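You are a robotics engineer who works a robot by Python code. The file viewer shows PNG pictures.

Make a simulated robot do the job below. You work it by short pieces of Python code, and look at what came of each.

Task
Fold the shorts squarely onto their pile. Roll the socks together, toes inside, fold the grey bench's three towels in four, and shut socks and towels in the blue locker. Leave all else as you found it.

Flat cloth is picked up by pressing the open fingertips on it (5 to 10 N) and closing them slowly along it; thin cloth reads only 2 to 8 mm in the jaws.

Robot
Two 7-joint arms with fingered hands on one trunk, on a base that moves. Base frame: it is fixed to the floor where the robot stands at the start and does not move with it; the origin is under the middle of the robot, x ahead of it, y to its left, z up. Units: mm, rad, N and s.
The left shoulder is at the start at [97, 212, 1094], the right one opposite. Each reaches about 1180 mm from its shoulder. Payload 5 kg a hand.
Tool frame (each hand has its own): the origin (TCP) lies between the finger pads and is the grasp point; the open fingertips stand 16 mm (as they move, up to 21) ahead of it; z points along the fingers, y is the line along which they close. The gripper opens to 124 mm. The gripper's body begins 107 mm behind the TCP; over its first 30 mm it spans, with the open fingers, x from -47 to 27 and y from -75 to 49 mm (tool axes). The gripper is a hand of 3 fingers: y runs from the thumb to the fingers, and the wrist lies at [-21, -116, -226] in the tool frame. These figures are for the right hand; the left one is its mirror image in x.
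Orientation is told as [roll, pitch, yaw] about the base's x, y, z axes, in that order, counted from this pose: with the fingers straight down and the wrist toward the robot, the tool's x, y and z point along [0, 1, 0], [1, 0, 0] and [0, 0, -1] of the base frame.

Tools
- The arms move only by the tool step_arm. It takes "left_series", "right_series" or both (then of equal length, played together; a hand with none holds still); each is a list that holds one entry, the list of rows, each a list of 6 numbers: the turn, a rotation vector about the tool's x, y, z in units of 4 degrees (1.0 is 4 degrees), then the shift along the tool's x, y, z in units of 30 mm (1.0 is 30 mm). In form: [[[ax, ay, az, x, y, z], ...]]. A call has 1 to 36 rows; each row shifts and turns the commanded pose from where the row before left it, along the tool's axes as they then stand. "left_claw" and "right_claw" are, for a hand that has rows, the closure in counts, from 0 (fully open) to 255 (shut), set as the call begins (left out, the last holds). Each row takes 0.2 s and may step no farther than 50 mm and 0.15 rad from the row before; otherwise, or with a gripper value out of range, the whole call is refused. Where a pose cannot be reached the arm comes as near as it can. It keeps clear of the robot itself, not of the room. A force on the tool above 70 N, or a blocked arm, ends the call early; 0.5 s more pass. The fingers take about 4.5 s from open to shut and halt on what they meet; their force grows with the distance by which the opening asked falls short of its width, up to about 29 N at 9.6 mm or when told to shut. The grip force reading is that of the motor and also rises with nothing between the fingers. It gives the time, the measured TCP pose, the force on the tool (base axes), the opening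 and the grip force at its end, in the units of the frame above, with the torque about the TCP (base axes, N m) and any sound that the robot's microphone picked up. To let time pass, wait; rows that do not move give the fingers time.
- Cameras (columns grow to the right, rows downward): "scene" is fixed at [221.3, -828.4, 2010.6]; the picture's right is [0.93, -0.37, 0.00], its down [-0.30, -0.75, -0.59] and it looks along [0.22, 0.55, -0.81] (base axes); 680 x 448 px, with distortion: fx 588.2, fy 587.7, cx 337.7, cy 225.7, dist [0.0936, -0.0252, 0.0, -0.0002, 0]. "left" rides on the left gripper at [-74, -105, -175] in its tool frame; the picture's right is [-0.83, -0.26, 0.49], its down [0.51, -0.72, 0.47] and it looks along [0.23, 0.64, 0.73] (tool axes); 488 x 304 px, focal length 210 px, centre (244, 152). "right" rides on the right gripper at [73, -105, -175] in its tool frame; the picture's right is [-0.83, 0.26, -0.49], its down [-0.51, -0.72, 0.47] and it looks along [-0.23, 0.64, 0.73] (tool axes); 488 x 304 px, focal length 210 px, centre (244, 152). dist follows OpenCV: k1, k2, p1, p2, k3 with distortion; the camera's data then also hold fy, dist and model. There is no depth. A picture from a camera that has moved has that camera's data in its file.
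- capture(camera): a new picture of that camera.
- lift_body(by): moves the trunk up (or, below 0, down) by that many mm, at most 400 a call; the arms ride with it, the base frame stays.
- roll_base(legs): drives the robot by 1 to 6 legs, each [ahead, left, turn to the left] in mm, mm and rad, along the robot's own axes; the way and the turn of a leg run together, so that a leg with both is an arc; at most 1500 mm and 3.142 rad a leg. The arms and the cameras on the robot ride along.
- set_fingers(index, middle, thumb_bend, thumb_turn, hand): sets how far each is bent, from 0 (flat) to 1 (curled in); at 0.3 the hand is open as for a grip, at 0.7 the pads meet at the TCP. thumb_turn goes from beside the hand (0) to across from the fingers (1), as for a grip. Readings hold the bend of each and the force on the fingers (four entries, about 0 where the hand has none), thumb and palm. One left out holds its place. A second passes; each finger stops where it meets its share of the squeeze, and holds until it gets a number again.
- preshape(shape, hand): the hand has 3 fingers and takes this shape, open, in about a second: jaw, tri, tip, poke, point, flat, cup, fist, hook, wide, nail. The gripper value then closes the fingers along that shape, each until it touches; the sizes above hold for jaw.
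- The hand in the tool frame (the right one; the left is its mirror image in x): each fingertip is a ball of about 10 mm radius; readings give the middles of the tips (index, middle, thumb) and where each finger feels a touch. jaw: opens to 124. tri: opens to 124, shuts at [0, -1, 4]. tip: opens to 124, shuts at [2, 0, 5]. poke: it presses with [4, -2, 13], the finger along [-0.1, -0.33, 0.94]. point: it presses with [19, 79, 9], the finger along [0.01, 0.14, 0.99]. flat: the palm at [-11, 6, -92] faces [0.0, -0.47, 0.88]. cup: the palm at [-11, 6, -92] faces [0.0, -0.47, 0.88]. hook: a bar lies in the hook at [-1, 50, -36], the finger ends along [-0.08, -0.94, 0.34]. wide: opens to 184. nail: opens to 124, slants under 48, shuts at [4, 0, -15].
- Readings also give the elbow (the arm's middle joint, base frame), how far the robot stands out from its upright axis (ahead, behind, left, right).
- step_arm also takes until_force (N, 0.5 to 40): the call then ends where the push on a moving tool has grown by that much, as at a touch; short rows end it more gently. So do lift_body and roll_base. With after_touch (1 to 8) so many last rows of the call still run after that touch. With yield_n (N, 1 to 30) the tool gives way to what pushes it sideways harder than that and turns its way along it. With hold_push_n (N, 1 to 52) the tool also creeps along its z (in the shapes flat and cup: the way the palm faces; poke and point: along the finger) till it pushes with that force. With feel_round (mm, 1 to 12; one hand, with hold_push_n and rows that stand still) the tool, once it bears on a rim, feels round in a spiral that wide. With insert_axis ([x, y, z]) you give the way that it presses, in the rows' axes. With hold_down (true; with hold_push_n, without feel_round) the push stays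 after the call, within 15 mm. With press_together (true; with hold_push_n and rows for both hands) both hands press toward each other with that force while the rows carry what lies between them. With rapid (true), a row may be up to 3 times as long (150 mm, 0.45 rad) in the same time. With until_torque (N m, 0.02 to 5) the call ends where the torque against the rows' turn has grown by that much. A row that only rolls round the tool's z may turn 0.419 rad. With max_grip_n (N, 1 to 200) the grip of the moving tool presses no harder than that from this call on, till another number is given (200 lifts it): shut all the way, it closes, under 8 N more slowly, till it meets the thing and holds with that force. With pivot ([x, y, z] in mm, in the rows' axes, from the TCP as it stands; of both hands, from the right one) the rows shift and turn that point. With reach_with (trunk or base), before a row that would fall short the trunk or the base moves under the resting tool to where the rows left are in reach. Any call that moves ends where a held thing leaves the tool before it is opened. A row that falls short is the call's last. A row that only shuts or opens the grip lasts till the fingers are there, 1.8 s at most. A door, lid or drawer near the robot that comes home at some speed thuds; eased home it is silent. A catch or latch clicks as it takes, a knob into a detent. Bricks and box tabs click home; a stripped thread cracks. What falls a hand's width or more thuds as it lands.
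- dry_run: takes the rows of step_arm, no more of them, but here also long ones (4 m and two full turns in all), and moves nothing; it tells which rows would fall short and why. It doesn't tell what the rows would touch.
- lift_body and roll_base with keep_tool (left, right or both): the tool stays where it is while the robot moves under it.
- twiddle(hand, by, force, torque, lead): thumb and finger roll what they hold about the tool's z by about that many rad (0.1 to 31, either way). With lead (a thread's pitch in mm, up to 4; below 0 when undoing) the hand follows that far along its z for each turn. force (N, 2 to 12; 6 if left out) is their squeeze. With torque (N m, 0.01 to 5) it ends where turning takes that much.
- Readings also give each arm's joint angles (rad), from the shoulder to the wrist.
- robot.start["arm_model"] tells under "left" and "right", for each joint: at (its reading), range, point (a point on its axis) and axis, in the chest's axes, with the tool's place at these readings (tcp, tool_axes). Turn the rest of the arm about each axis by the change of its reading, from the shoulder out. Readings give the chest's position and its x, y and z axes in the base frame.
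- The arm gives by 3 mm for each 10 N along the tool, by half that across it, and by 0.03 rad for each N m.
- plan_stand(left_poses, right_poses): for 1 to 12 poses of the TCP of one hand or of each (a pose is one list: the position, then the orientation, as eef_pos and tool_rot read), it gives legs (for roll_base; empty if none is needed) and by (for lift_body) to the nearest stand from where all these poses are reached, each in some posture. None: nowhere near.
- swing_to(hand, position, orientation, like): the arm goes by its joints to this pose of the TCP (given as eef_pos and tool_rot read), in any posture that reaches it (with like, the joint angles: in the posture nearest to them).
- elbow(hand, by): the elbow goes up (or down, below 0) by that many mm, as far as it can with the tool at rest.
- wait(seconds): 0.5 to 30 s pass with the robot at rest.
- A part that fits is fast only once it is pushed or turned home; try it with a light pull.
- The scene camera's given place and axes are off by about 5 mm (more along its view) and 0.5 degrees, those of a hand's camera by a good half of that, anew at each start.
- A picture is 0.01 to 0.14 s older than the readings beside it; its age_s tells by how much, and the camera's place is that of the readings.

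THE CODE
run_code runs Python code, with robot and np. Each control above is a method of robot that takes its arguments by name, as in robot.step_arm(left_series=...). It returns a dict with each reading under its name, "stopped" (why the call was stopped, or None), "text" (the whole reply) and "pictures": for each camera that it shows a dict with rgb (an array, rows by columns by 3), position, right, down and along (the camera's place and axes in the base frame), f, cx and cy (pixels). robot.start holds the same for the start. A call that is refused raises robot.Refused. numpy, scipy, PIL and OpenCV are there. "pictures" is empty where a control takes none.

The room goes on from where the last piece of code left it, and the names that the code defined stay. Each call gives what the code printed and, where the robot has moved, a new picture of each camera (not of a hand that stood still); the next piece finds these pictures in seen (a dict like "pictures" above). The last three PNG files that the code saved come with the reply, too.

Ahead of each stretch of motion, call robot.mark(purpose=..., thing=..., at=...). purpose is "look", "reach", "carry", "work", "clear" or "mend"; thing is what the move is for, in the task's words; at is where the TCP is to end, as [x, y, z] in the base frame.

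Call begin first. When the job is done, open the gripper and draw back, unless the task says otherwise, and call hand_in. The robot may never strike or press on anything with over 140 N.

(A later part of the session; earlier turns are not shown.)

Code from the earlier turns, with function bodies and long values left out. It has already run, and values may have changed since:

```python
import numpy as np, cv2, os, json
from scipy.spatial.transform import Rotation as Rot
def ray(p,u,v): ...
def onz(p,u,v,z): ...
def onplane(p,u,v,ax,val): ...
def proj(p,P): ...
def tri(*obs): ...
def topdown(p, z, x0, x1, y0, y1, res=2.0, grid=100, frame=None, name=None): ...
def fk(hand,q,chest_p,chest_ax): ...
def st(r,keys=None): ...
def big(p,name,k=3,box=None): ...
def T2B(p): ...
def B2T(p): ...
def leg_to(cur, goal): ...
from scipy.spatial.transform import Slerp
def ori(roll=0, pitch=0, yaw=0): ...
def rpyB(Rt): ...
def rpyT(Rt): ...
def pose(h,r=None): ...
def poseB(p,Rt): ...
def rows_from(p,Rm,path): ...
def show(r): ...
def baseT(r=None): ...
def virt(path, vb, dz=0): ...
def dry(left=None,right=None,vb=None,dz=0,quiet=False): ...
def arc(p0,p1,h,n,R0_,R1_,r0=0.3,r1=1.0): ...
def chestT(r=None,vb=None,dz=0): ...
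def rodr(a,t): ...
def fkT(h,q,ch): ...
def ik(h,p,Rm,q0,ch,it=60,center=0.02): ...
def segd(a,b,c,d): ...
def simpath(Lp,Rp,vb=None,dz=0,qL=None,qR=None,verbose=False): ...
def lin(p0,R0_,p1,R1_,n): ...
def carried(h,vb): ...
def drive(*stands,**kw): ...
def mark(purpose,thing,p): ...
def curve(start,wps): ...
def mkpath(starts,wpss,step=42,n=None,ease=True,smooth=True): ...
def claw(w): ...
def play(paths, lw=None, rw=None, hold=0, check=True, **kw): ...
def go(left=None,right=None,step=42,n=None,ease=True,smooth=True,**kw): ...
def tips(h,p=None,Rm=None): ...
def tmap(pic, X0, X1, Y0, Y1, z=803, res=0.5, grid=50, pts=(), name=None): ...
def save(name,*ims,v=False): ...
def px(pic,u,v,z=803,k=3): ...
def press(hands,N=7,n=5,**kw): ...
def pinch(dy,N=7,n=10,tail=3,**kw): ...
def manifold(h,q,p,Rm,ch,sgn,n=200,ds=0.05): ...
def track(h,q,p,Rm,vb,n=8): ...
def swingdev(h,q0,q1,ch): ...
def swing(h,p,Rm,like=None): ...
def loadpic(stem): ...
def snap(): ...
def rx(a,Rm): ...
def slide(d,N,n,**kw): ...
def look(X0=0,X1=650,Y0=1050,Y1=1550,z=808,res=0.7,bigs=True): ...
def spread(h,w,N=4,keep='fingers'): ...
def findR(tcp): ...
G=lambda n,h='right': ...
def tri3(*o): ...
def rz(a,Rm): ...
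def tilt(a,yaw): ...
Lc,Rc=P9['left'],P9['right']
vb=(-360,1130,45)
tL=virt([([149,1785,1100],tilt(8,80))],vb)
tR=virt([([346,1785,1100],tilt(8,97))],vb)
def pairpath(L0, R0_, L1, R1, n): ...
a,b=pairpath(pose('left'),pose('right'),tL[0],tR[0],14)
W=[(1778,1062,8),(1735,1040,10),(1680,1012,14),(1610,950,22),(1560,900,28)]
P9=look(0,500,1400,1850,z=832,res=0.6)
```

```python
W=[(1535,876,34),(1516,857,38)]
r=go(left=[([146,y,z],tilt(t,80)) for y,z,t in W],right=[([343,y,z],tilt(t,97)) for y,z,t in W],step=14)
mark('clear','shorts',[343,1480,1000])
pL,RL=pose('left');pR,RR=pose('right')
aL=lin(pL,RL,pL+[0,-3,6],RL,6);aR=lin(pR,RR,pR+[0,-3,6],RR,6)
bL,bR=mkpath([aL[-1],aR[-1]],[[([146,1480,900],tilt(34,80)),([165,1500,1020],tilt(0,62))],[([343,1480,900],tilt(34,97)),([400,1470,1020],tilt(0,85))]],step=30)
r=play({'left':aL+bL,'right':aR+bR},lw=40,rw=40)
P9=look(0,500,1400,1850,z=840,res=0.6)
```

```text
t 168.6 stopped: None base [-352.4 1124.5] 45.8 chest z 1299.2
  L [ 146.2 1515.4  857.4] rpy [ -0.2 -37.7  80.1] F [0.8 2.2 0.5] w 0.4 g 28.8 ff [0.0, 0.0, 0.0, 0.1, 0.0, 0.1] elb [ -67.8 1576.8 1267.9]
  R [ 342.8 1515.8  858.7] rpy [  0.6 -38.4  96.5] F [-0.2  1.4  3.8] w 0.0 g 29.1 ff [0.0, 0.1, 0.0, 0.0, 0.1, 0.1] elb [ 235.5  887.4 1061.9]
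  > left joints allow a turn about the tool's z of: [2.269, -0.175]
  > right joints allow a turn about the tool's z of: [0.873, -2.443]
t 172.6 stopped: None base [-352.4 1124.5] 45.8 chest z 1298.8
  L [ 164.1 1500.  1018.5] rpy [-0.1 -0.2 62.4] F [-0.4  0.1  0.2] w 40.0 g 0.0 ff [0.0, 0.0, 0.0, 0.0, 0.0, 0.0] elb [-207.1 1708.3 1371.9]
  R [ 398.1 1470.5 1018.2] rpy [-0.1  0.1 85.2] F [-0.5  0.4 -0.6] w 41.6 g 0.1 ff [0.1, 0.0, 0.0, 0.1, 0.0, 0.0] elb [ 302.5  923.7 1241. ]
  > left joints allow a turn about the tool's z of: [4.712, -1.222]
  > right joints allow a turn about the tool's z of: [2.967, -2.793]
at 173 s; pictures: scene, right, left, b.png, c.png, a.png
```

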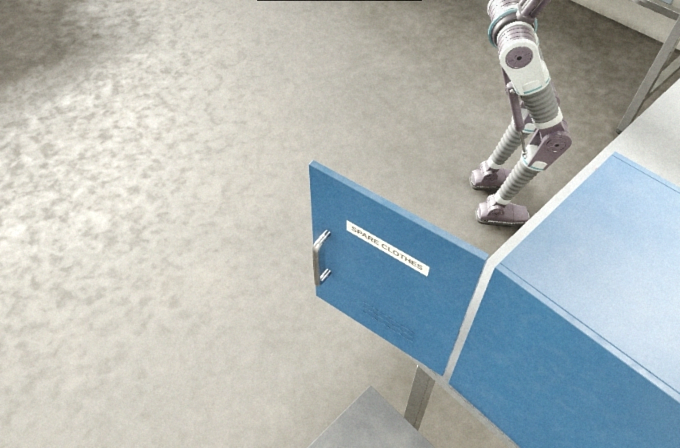

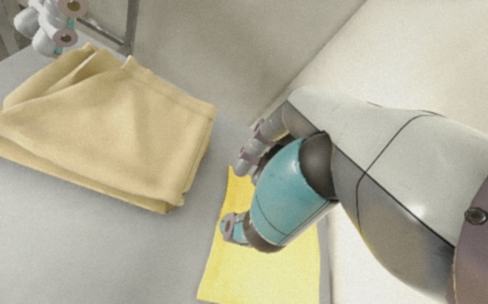

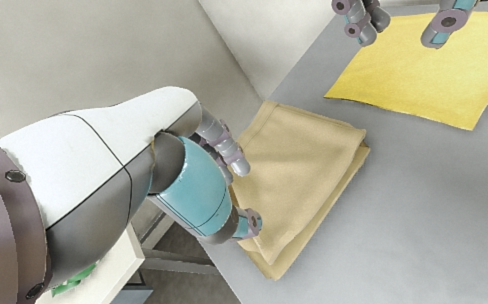

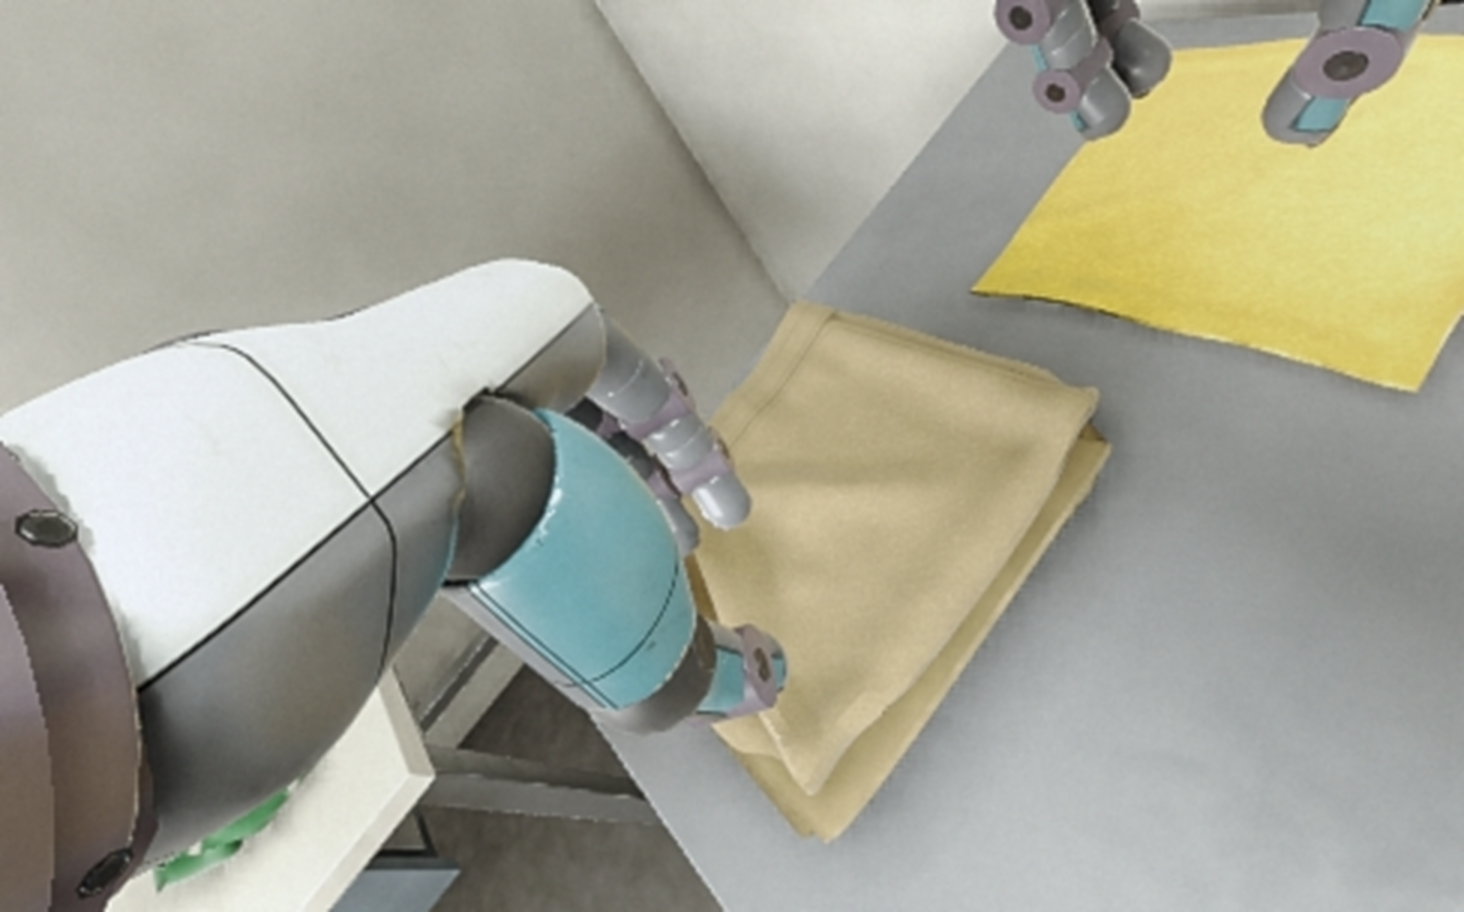

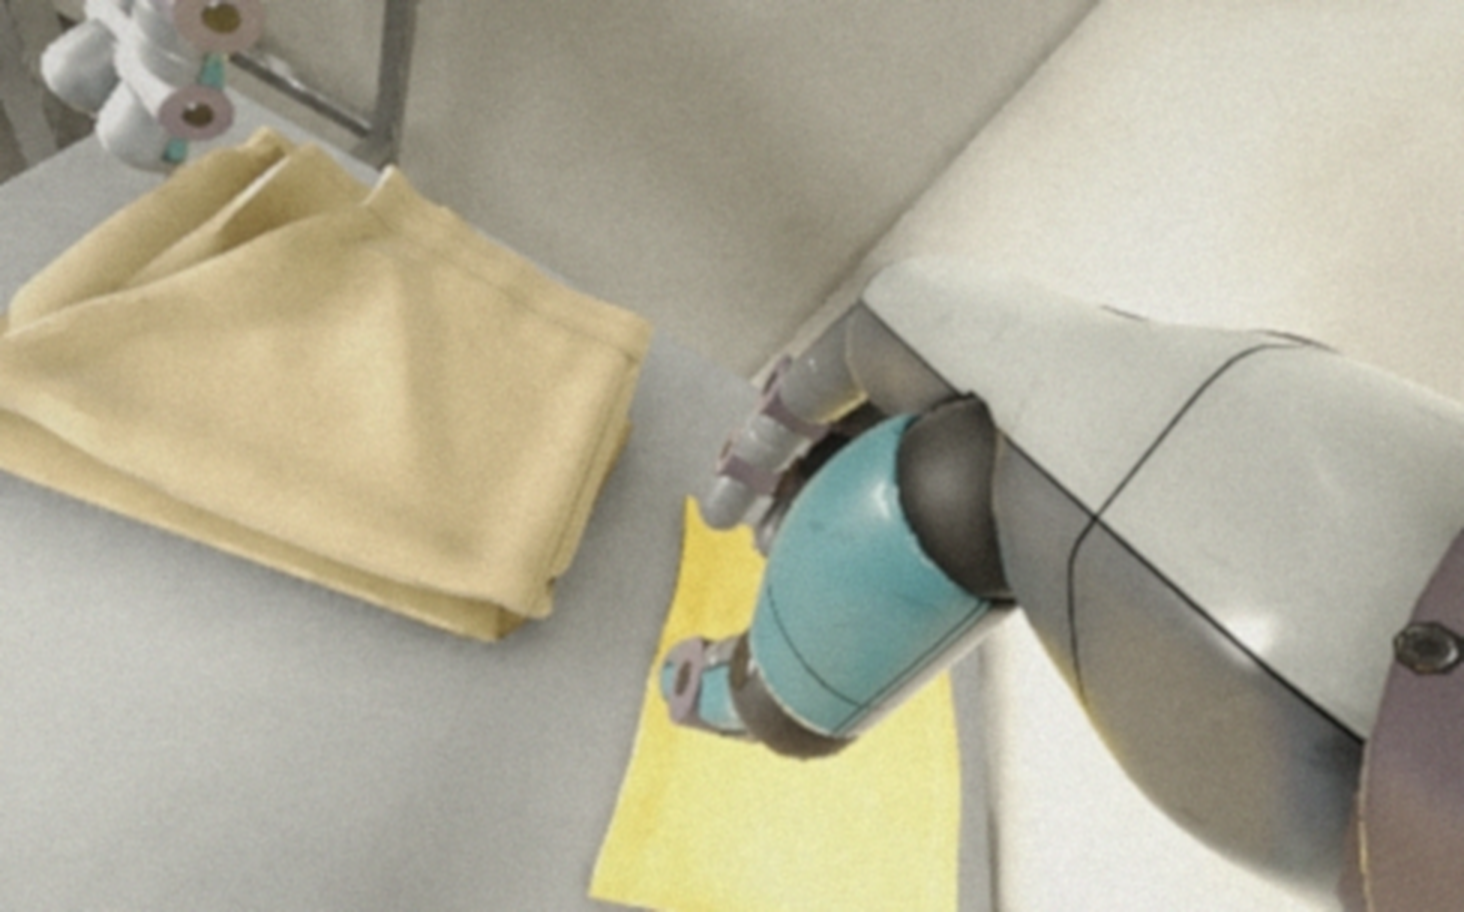

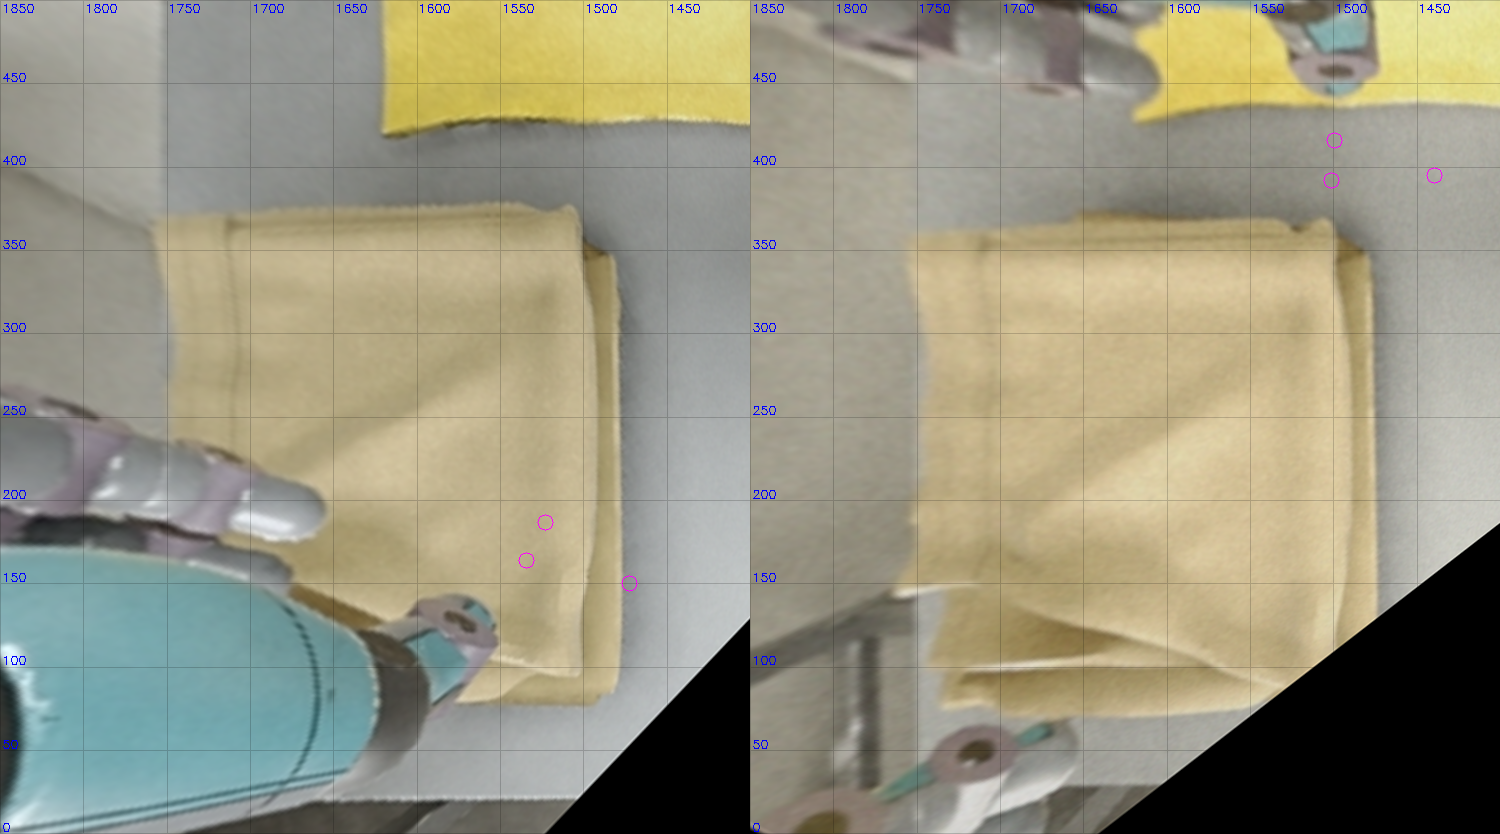

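```python
Lc,Rc=P9['left'],P9['right']
print('waist far',tri3((Lc,795,303),(Rc,652,322)),'fold far',tri3((Lc,1098,392),(Rc,548,615)),'pile corner',tri3((Lc,1110,445),(Rc,497,640)))
save('a.png',tmap(G(31,'left'),0,720,300,1000,z=802,res=0.9),tmap(G(31),0,720,300,1000,z=802,res=0.9))
save('b.png',tmap(G(31,'left'),0,420,330,820,z=802,res=0.45))
```

```text
waist far (array([ 355.9, 1736.2,  857.5]), [0.7, 0.7]) fold far (array([ 367.4, 1499. ,  853.2]), [0.6, 0.6]) pile corner (array([ 350.1, 1483.8,  832.1]), [0.8, 0.8])
at 173 s; pictures: a.png, b.png
```

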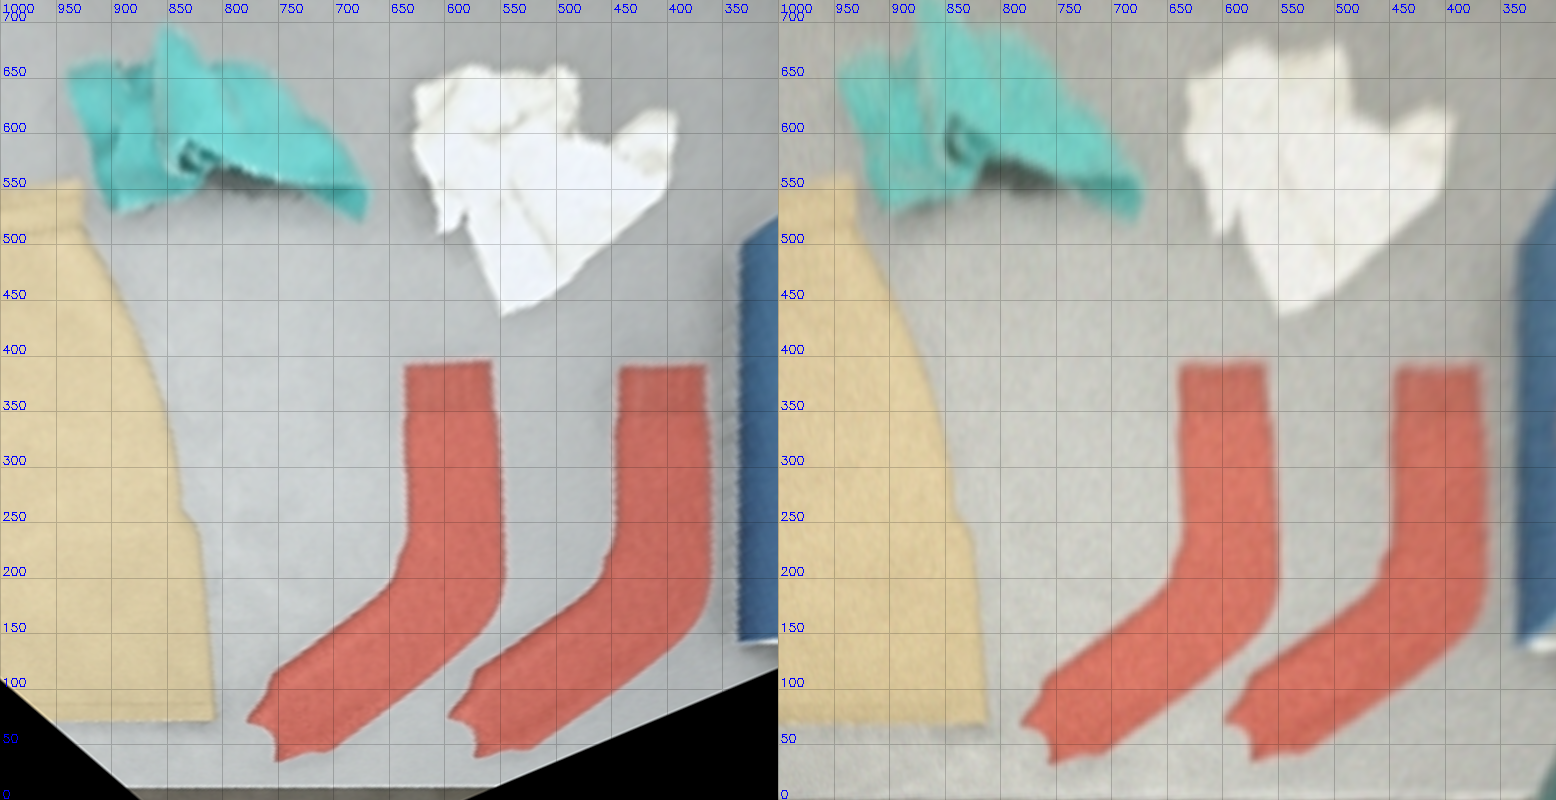

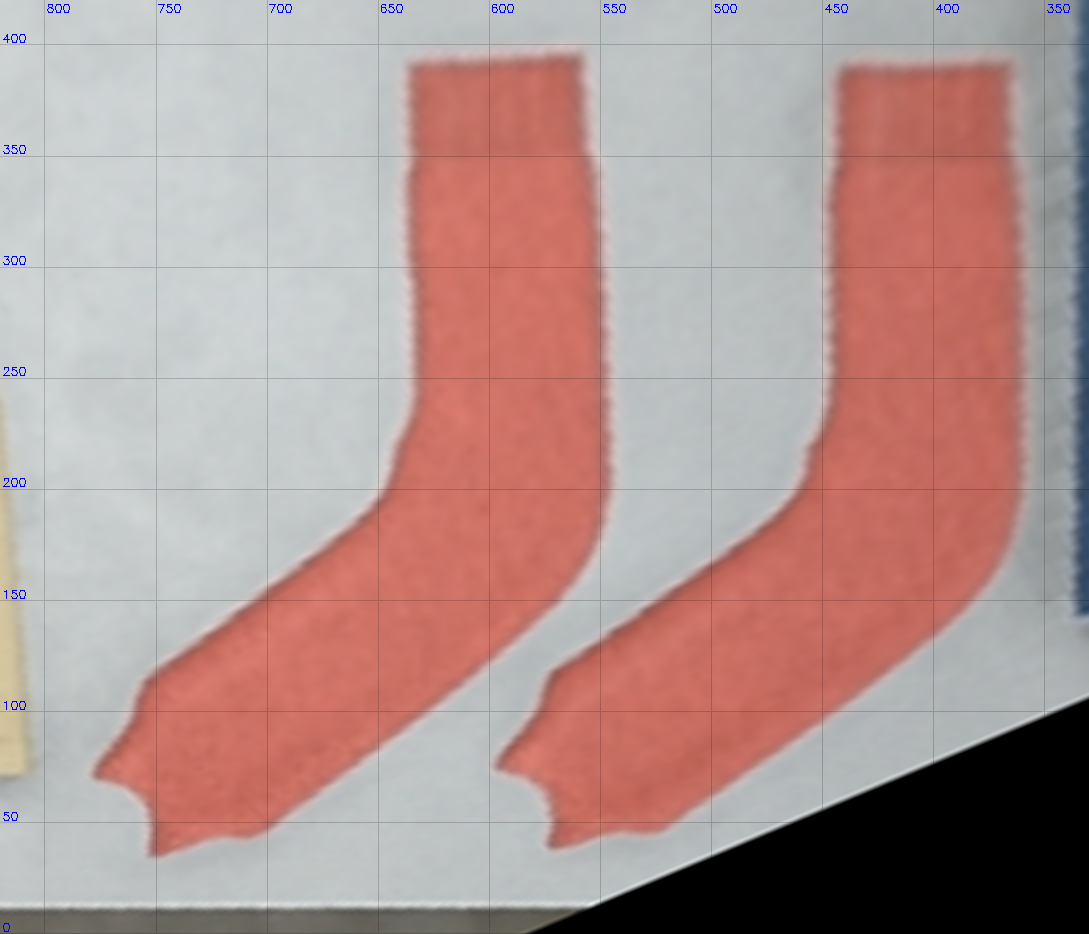

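```python
def boxd(pts,lo=(128,-5,800),hi=(500,338,1262)):
    out=1e9
    for a,b in((pts[1],pts[3]),(pts[3],pts[5])):
        P=a+(b-a)*np.linspace(0,1,15)[:,None];out=min(out,np.linalg.norm(np.maximum(np.maximum(np.array(lo)-P,P-np.array(hi)),0),axis=1).min())
    return round(out)
qn={'left':[1.5,0.6,-1.2,1.5,0.7,-1.1,1.3],'right':[1.3,0.9,-1.0,2.0,0.8,-1.0,1.2]}
def check(h,path,vb,dz=0,q=None):
    ch=chestT(vb=vb,dz=dz);q=np.array(q if q is not None else qn[h])
    for p,Rm in path:
        q,e,er,pts=ik(h,np.array(p,float),Rm,q,ch);print('  ',h[0],np.array(p),np.round(q,2).tolist(),'err',round(e),round(er,2),'elb',pts[3],'locker',boxd(pts))
vb=(-310,1020,-40)
check('left',[([352,404,817],ori(0,0,-30)),([355,597,817],ori(0,0,-30))],vb)
check('right',[([83,548,817],ori(0,0,-52)),([80,728,817],ori(0,0,-52))],vb)
for h in('left','right'):
    check(h,[([80,730,825],tilt(t,-52)) for t in(25,0,-30,-60,-80)]+[([250,595,830],tilt(t,0)) for t in(25,0,-30,-60,-80)],vb)
```

```text
l [352 404 817] [1.51, 0.21, -1.36, 1.14, 0.53, -1.21, 1.21] err 0 0.0 elb [ 243.   920.1 1093.5] locker 142
   l [355 597 817] [1.4, 0.62, -1.34, 1.69, 0.49, -1.31, 1.3] err 0 0.0 elb [ 300.6 1113.4 1080.9] locker 335
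   r [ 83 548 817] [1.18, 0.77, -1.27, 2.13, 0.33, -1.55, 1.46] err 0 0.0 elb [-395.3  416.2 1041.1] locker 317
   r [ 80 728 817] [1.14, 0.5, -1.42, 2.24, 0.17, -1.88, 1.64] err 0 0.0 elb [-299.7  479.4  975.1] locker 413
   l [ 80 730 825] [0.91, 0.79, -1.43, 2.38, -0.43, -1.35, 1.38] err 0 0.0 elb [ 215.9 1271.9  981. ] locker 584
   l [ 80 730 825] [1.07, 0.73, -1.31, 2.34, 0.24, -1.52, 1.22] err 0 0.0 elb [ 248.2 1214.4 1002.1] locker 507
   l [ 80 730 825] [1.38, 0.65, -1.42, 2.1, 0.96, -1.57, 1.19] err 0 0.0 elb [ 298.8 1131.5 1074.9] locker 396
   l [ 80 730 825] [1.58, 0.52, -1.63, 1.73, 1.55, -1.6, 1.02] err 0 0.0 elb [ 311.6 1048.1 1130.8] locker 297
   l [ 80 730 825] [1.63, 0.4, -1.77, 1.46, 1.88, -1.7, 0.86] err 0 0.0 elb [ 296.8  990.1 1138.4] locker 246
   l [250 595 830] [1.68, 0.32, -1.92, 1.77, 0.38, -1.95, 2.25] err 0 0.0 elb [ 285.5  953.3 1150.5] locker 289
   l [250 595 830] [1.64, 0.45, -1.69, 1.77, 0.67, -1.7, 2.08] err 0 0.0 elb [ 308.3 1012.8 1149.3] locker 278
   l [250 595 830] [1.62, 0.53, -1.54, 1.6, 1.16, -1.47, 1.79] err 0 0.0 elb [ 318.7 1050.7 1150.1] locker 278
   l [250 595 830] [1.55, 0.51, -1.43, 1.27, 1.65, -1.47, 1.41] err 0 0.0 elb [ 308.3 1044.7 1124.2] locker 278
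   l [250 595 830] [1.49, 0.42, -1.36, 0.98, 1.91, -1.62, 1.19] err 0 0.0 elb [ 286.  1012.  1093.9] locker 278
   r [ 80 730 825] [0.62, 0.39, -1.18, 2.25, -0.72, -1.72, 1.23] err 0 0.0 elb [-409.1  634.2  851.4] locker 549
   r [ 80 730 825] [0.52, 0.2, -0.81, 2.25, -0.33, -1.84, 0.9] err 0 0.0 elb [-378.2  716.7  824.6] locker 489
   r [ 80 730 825] [0.41, -0.4, -0.25, 2.08, -0.49, -2.01, 0.2] err 6 0.03 elb [-241.6  945.6  855.3] locker 378
   r [ 80 730 825] [0.47, -0.4, -0.08, 1.84, -0.3, -2.01, 0.24] err 83 0.33 elb [-223.9  923.9  856.7] locker 314
   r [ 80 730 825] [0.63, -0.4, 0.06, 1.48, -0.16, -2.01, 0.28] err 151 0.44 elb [-174.3  875.8  871.8] locker 256
   r [250 595 830] [0.56, 0.11, -0.3, 1.88, 0.53, -0.99, -0.37] err 0 0.0 elb [-337.7  719.8  827.7] locker 248
   r [250 595 830] [0.84, 0.2, -0.53, 1.78, 0.48, -1.41, -0.06] err 0 0.0 elb [-270.6  615.5  880.3] locker 236
   r [250 595 830] [1.25, 0.23, -0.93, 1.44, 0.78, -1.7, 0.17] err 0 0.0 elb [-169.7  523.9  999. ] locker 219
   r [250 595 830] [1.58, 0.04, -1.42, 0.87, 1.25, -1.83, 0.13] err 0 0.0 elb [ -48.4  550.1 1119.3] locker 222
   r [250 595 830] [1.61, -0.23, -1.57, 0.33, 1.28, -2.01, -0.12] err 20 0.02 elb [  19.5  658.6 1133.2] locker 240
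at 173 s; pictures: none, as the robot has not moved
```

```python
vb=(-310,1020,-40)
tL=virt([([345,500,1010],ori(0,0,-30))],vb);tR=virt([([75,600,980],ori(0,0,-52))],vb);print(tL[0][0],tR[0][0])
a,b=mkpath([pose('left'),pose('right')],[tL,tR]);print(simpath(a,b))
mark('reach','socks',[352,404,820])
r=go(left=tL,right=tR,lw=38,rw=38)
r=drive(vb)
PT=look(0,720,300,1000,z=802,res=0.9)
```

```text
[ 213.7 1740.  1010. ] [  94.4 1478.   980. ]
({'left': np.float64(0.0), 'right': np.float64(0.0)}, 154)
t 175.7 stopped: None base [-352.4 1124.5] 45.8 chest z 1300.5
  L [ 215.4 1740.3 1010.7] rpy [ 0.2  0.1 55.7] F [ 0.5 -0.   0.1] w 38.8 g 0.0 ff [0.0, 0.0, 0.0, 0.0, 0.0, 0.1] elb [-284.1 1752.  1353.1]
  R [  95.1 1478.   979.8] rpy [-0.1 -0.2 33.8] F [-0.4  0.2 -0.3] w 39.2 g 0.1 ff [0.1, 0.0, 0.1, 0.0, 0.0, 0.1] elb [ 298.7 1060.5 1178.2]
  > left joints allow a turn about the tool's z of: [2.967, -2.269]
  > right joints allow a turn about the tool's z of: [1.222, -3.491]
t 180.0 stopped: None base [-311.4 1019.7] -38.8 chest z 1300.5
  L [ 351.1  506.5 1010.6] rpy [  0.1   0.1 -29.1] F [ 0.3  0.3 -0.1] w 38.8 g 0.1 ff [0.0, 0.0, 0.1, 0.0, 0.0, 0.0] elb [ 317.3 1004.  1353.1]
  R [ 79.1 602.6 980. ] rpy [ -0.1  -0.2 -51. ] F [ 0.4  0.6 -0.3] w 39.2 g 0.0 ff [0.0, 0.0, 0.0, 0.0, 0.0, 0.1] elb [-318.6  362.5 1177.9]
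at 180 s; pictures: scene, right, left, b.png, c.png, a.png
```

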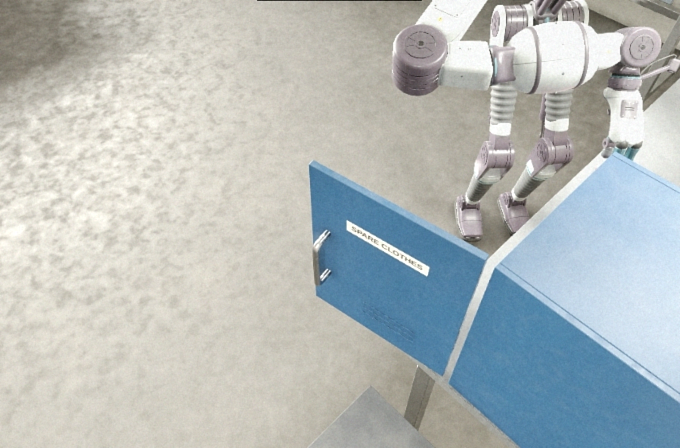

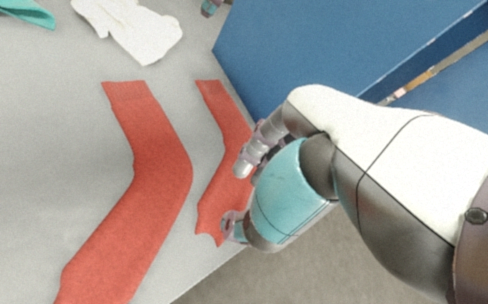

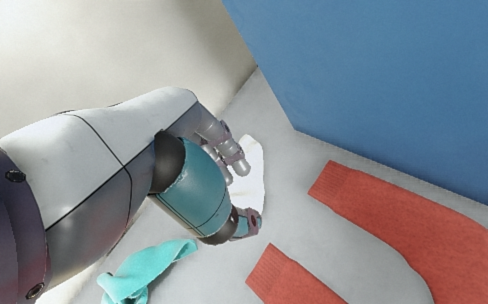

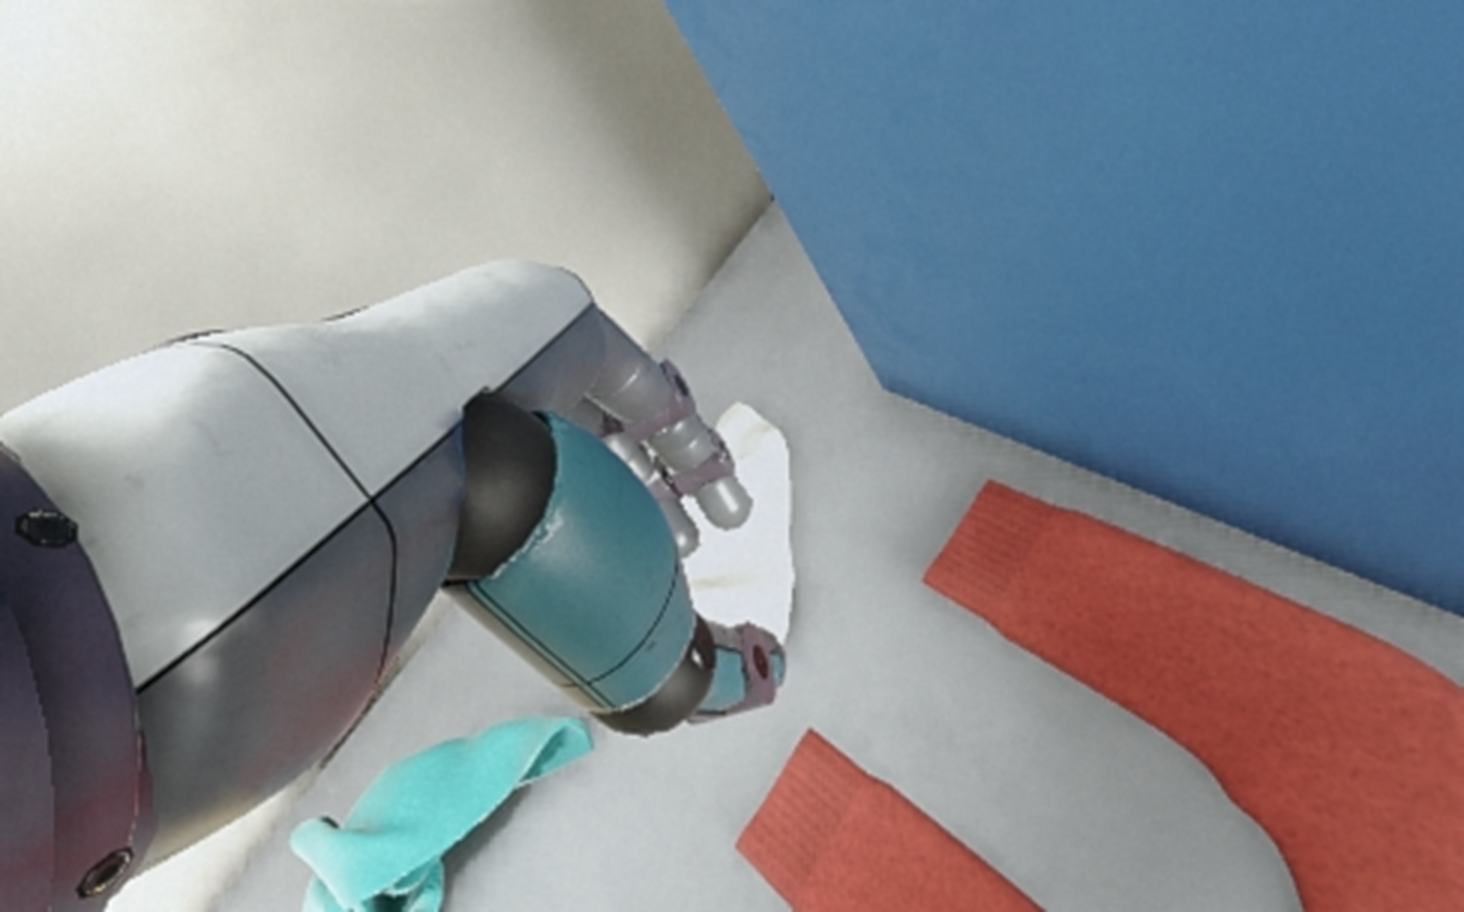

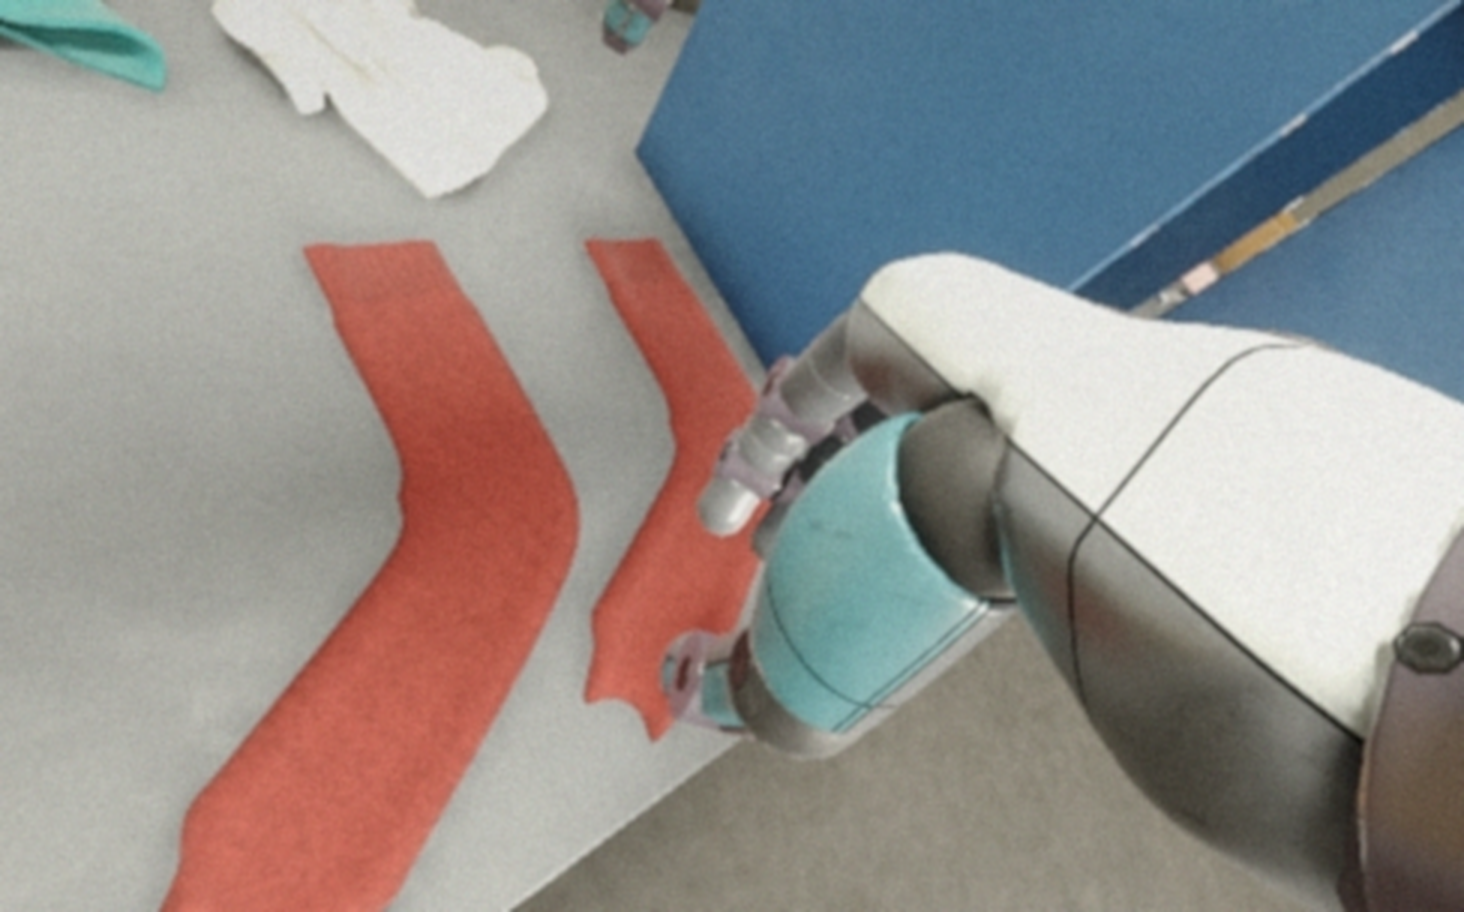

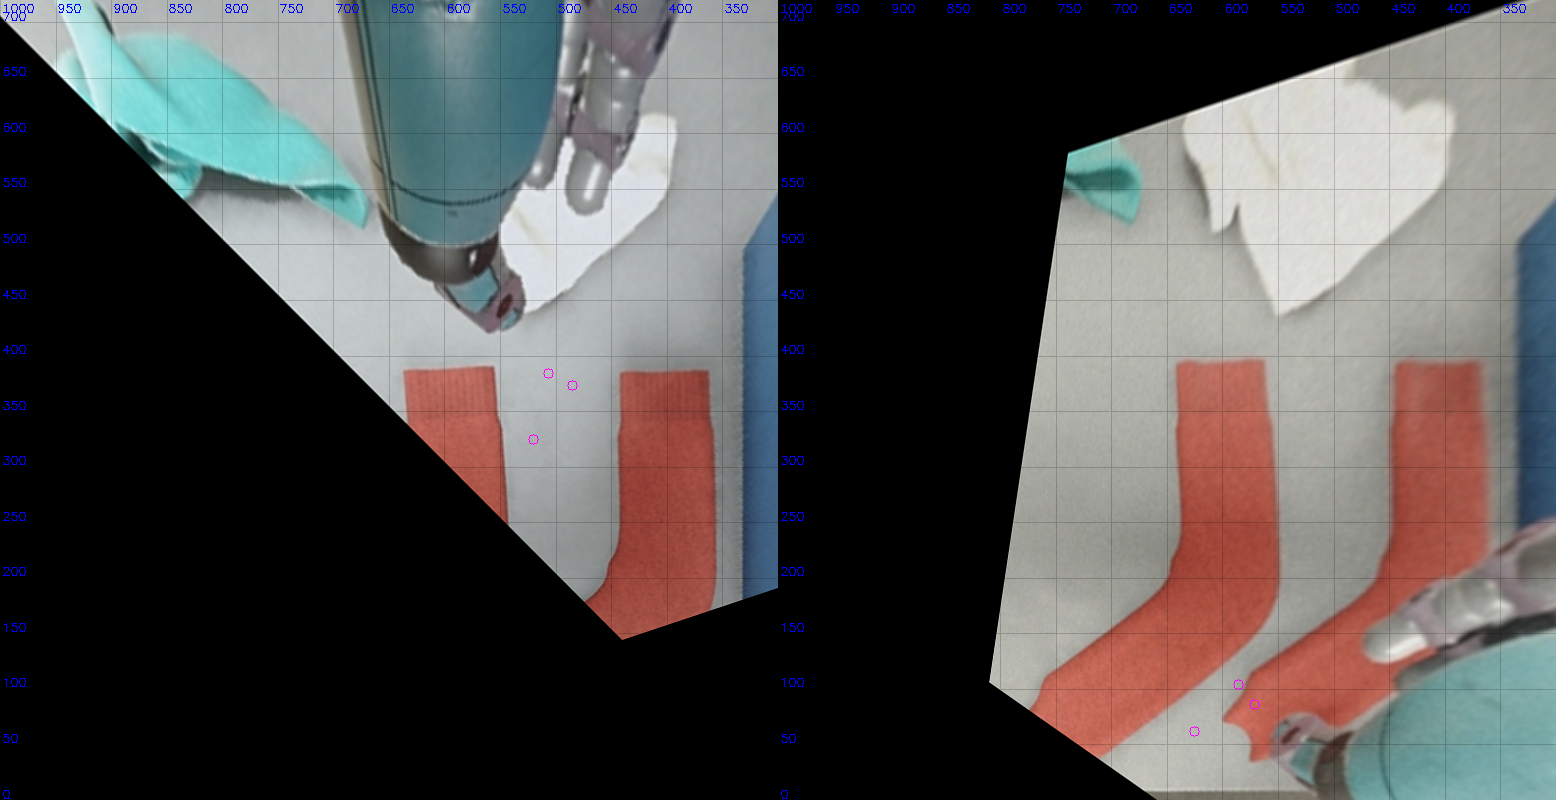

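```python
mark('reach','socks',[349,407,818])
r=go(left=[([349,420,880],ori(0,0,-25)),([349,407,825],ori(0,0,-25))],right=[([82,556,880],ori(0,0,-52)),([82,549,825],ori(0,0,-52))],step=35)
r=press(['left','right'],7,6)
r=pinch({'left':-15,'right':15},7,n=7,tail=3)
PT=look(0,450,330,830,z=802,res=0.6)
```

```text
t 182.0 stopped: None base [-311.4 1019.6] -38.8 chest z 1300.5
  L [348.9 406.  825.1] rpy [  0.    0.  -25.2] F [-0.2 -0.1  0.1] w 38.8 g 0.2 ff [0.0, 0.0, 0.0, 0.1, 0.0, 0.1] elb [ 256.5  880.8 1228. ]
  R [ 81.2 548.3 825.2] rpy [ -0.    0.1 -52. ] F [0.4 0.4 0. ] w 39.2 g 0.0 ff [0.1, 0.0, 0.0, 0.0, 0.0, 0.0] elb [-364.7  373.9 1121.1]
  > left joints allow a turn about the tool's z of: [0.873, -1.047]
  > right joints allow a turn about the tool's z of: [1.396, -1.396]
t 183.7 stopped: None base [-311.4 1019.6] -38.8 chest z 1300.6
  L [348.9 406.1 816.2] rpy [ -0.1  -0.3 -25.2] F [0.7 0.5 7.1] w 39.0 g 0.0 ff [0.0, 0.1, 0.0, 0.0, 0.1, 0.0] elb [ 254.   879.9 1221.1]
  R [ 82.1 549.1 816.8] rpy [  0.1   0.  -52. ] F [0.7 0.1 8.8] w 35.8 g 0.1 ff [0.0, 0.0, 0.0, 0.0, 0.0, 0.0] elb [-363.7  375.7 1115.9]
  > left joints allow a turn about the tool's z of: [0.873, -1.047]
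  > right joints allow a turn about the tool's z of: [1.396, -1.396]
t 186.2 stopped: None base [-311.4 1019.6] -38.8 chest z 1300.5
  L [335.8 413.  816.6] rpy [ -0.1  -0.2 -25.2] F [ 0.2 -0.3  6.6] w 0.0 g 29.0 ff [0.1, 0.0, 0.1, 0.0, 0.0, 0.0] elb [ 258.6  885.6 1221.9]
  R [ 90.6 538.4 815.7] rpy [  0.1   0.2 -52. ] F [0.9 1.3 4.8] w 0.0 g 28.6 ff [0.0, 0.1, 0.0, 0.1, 0.1, 0.1] elb [-361.9  376.  1117. ]
  > left joints allow a turn about the tool's z of: [0.873, -1.222]
  > right joints allow a turn about the tool's z of: [1.396, -1.396]
at 186 s; pictures: scene, right, left, b.png, c.png, a.png
```

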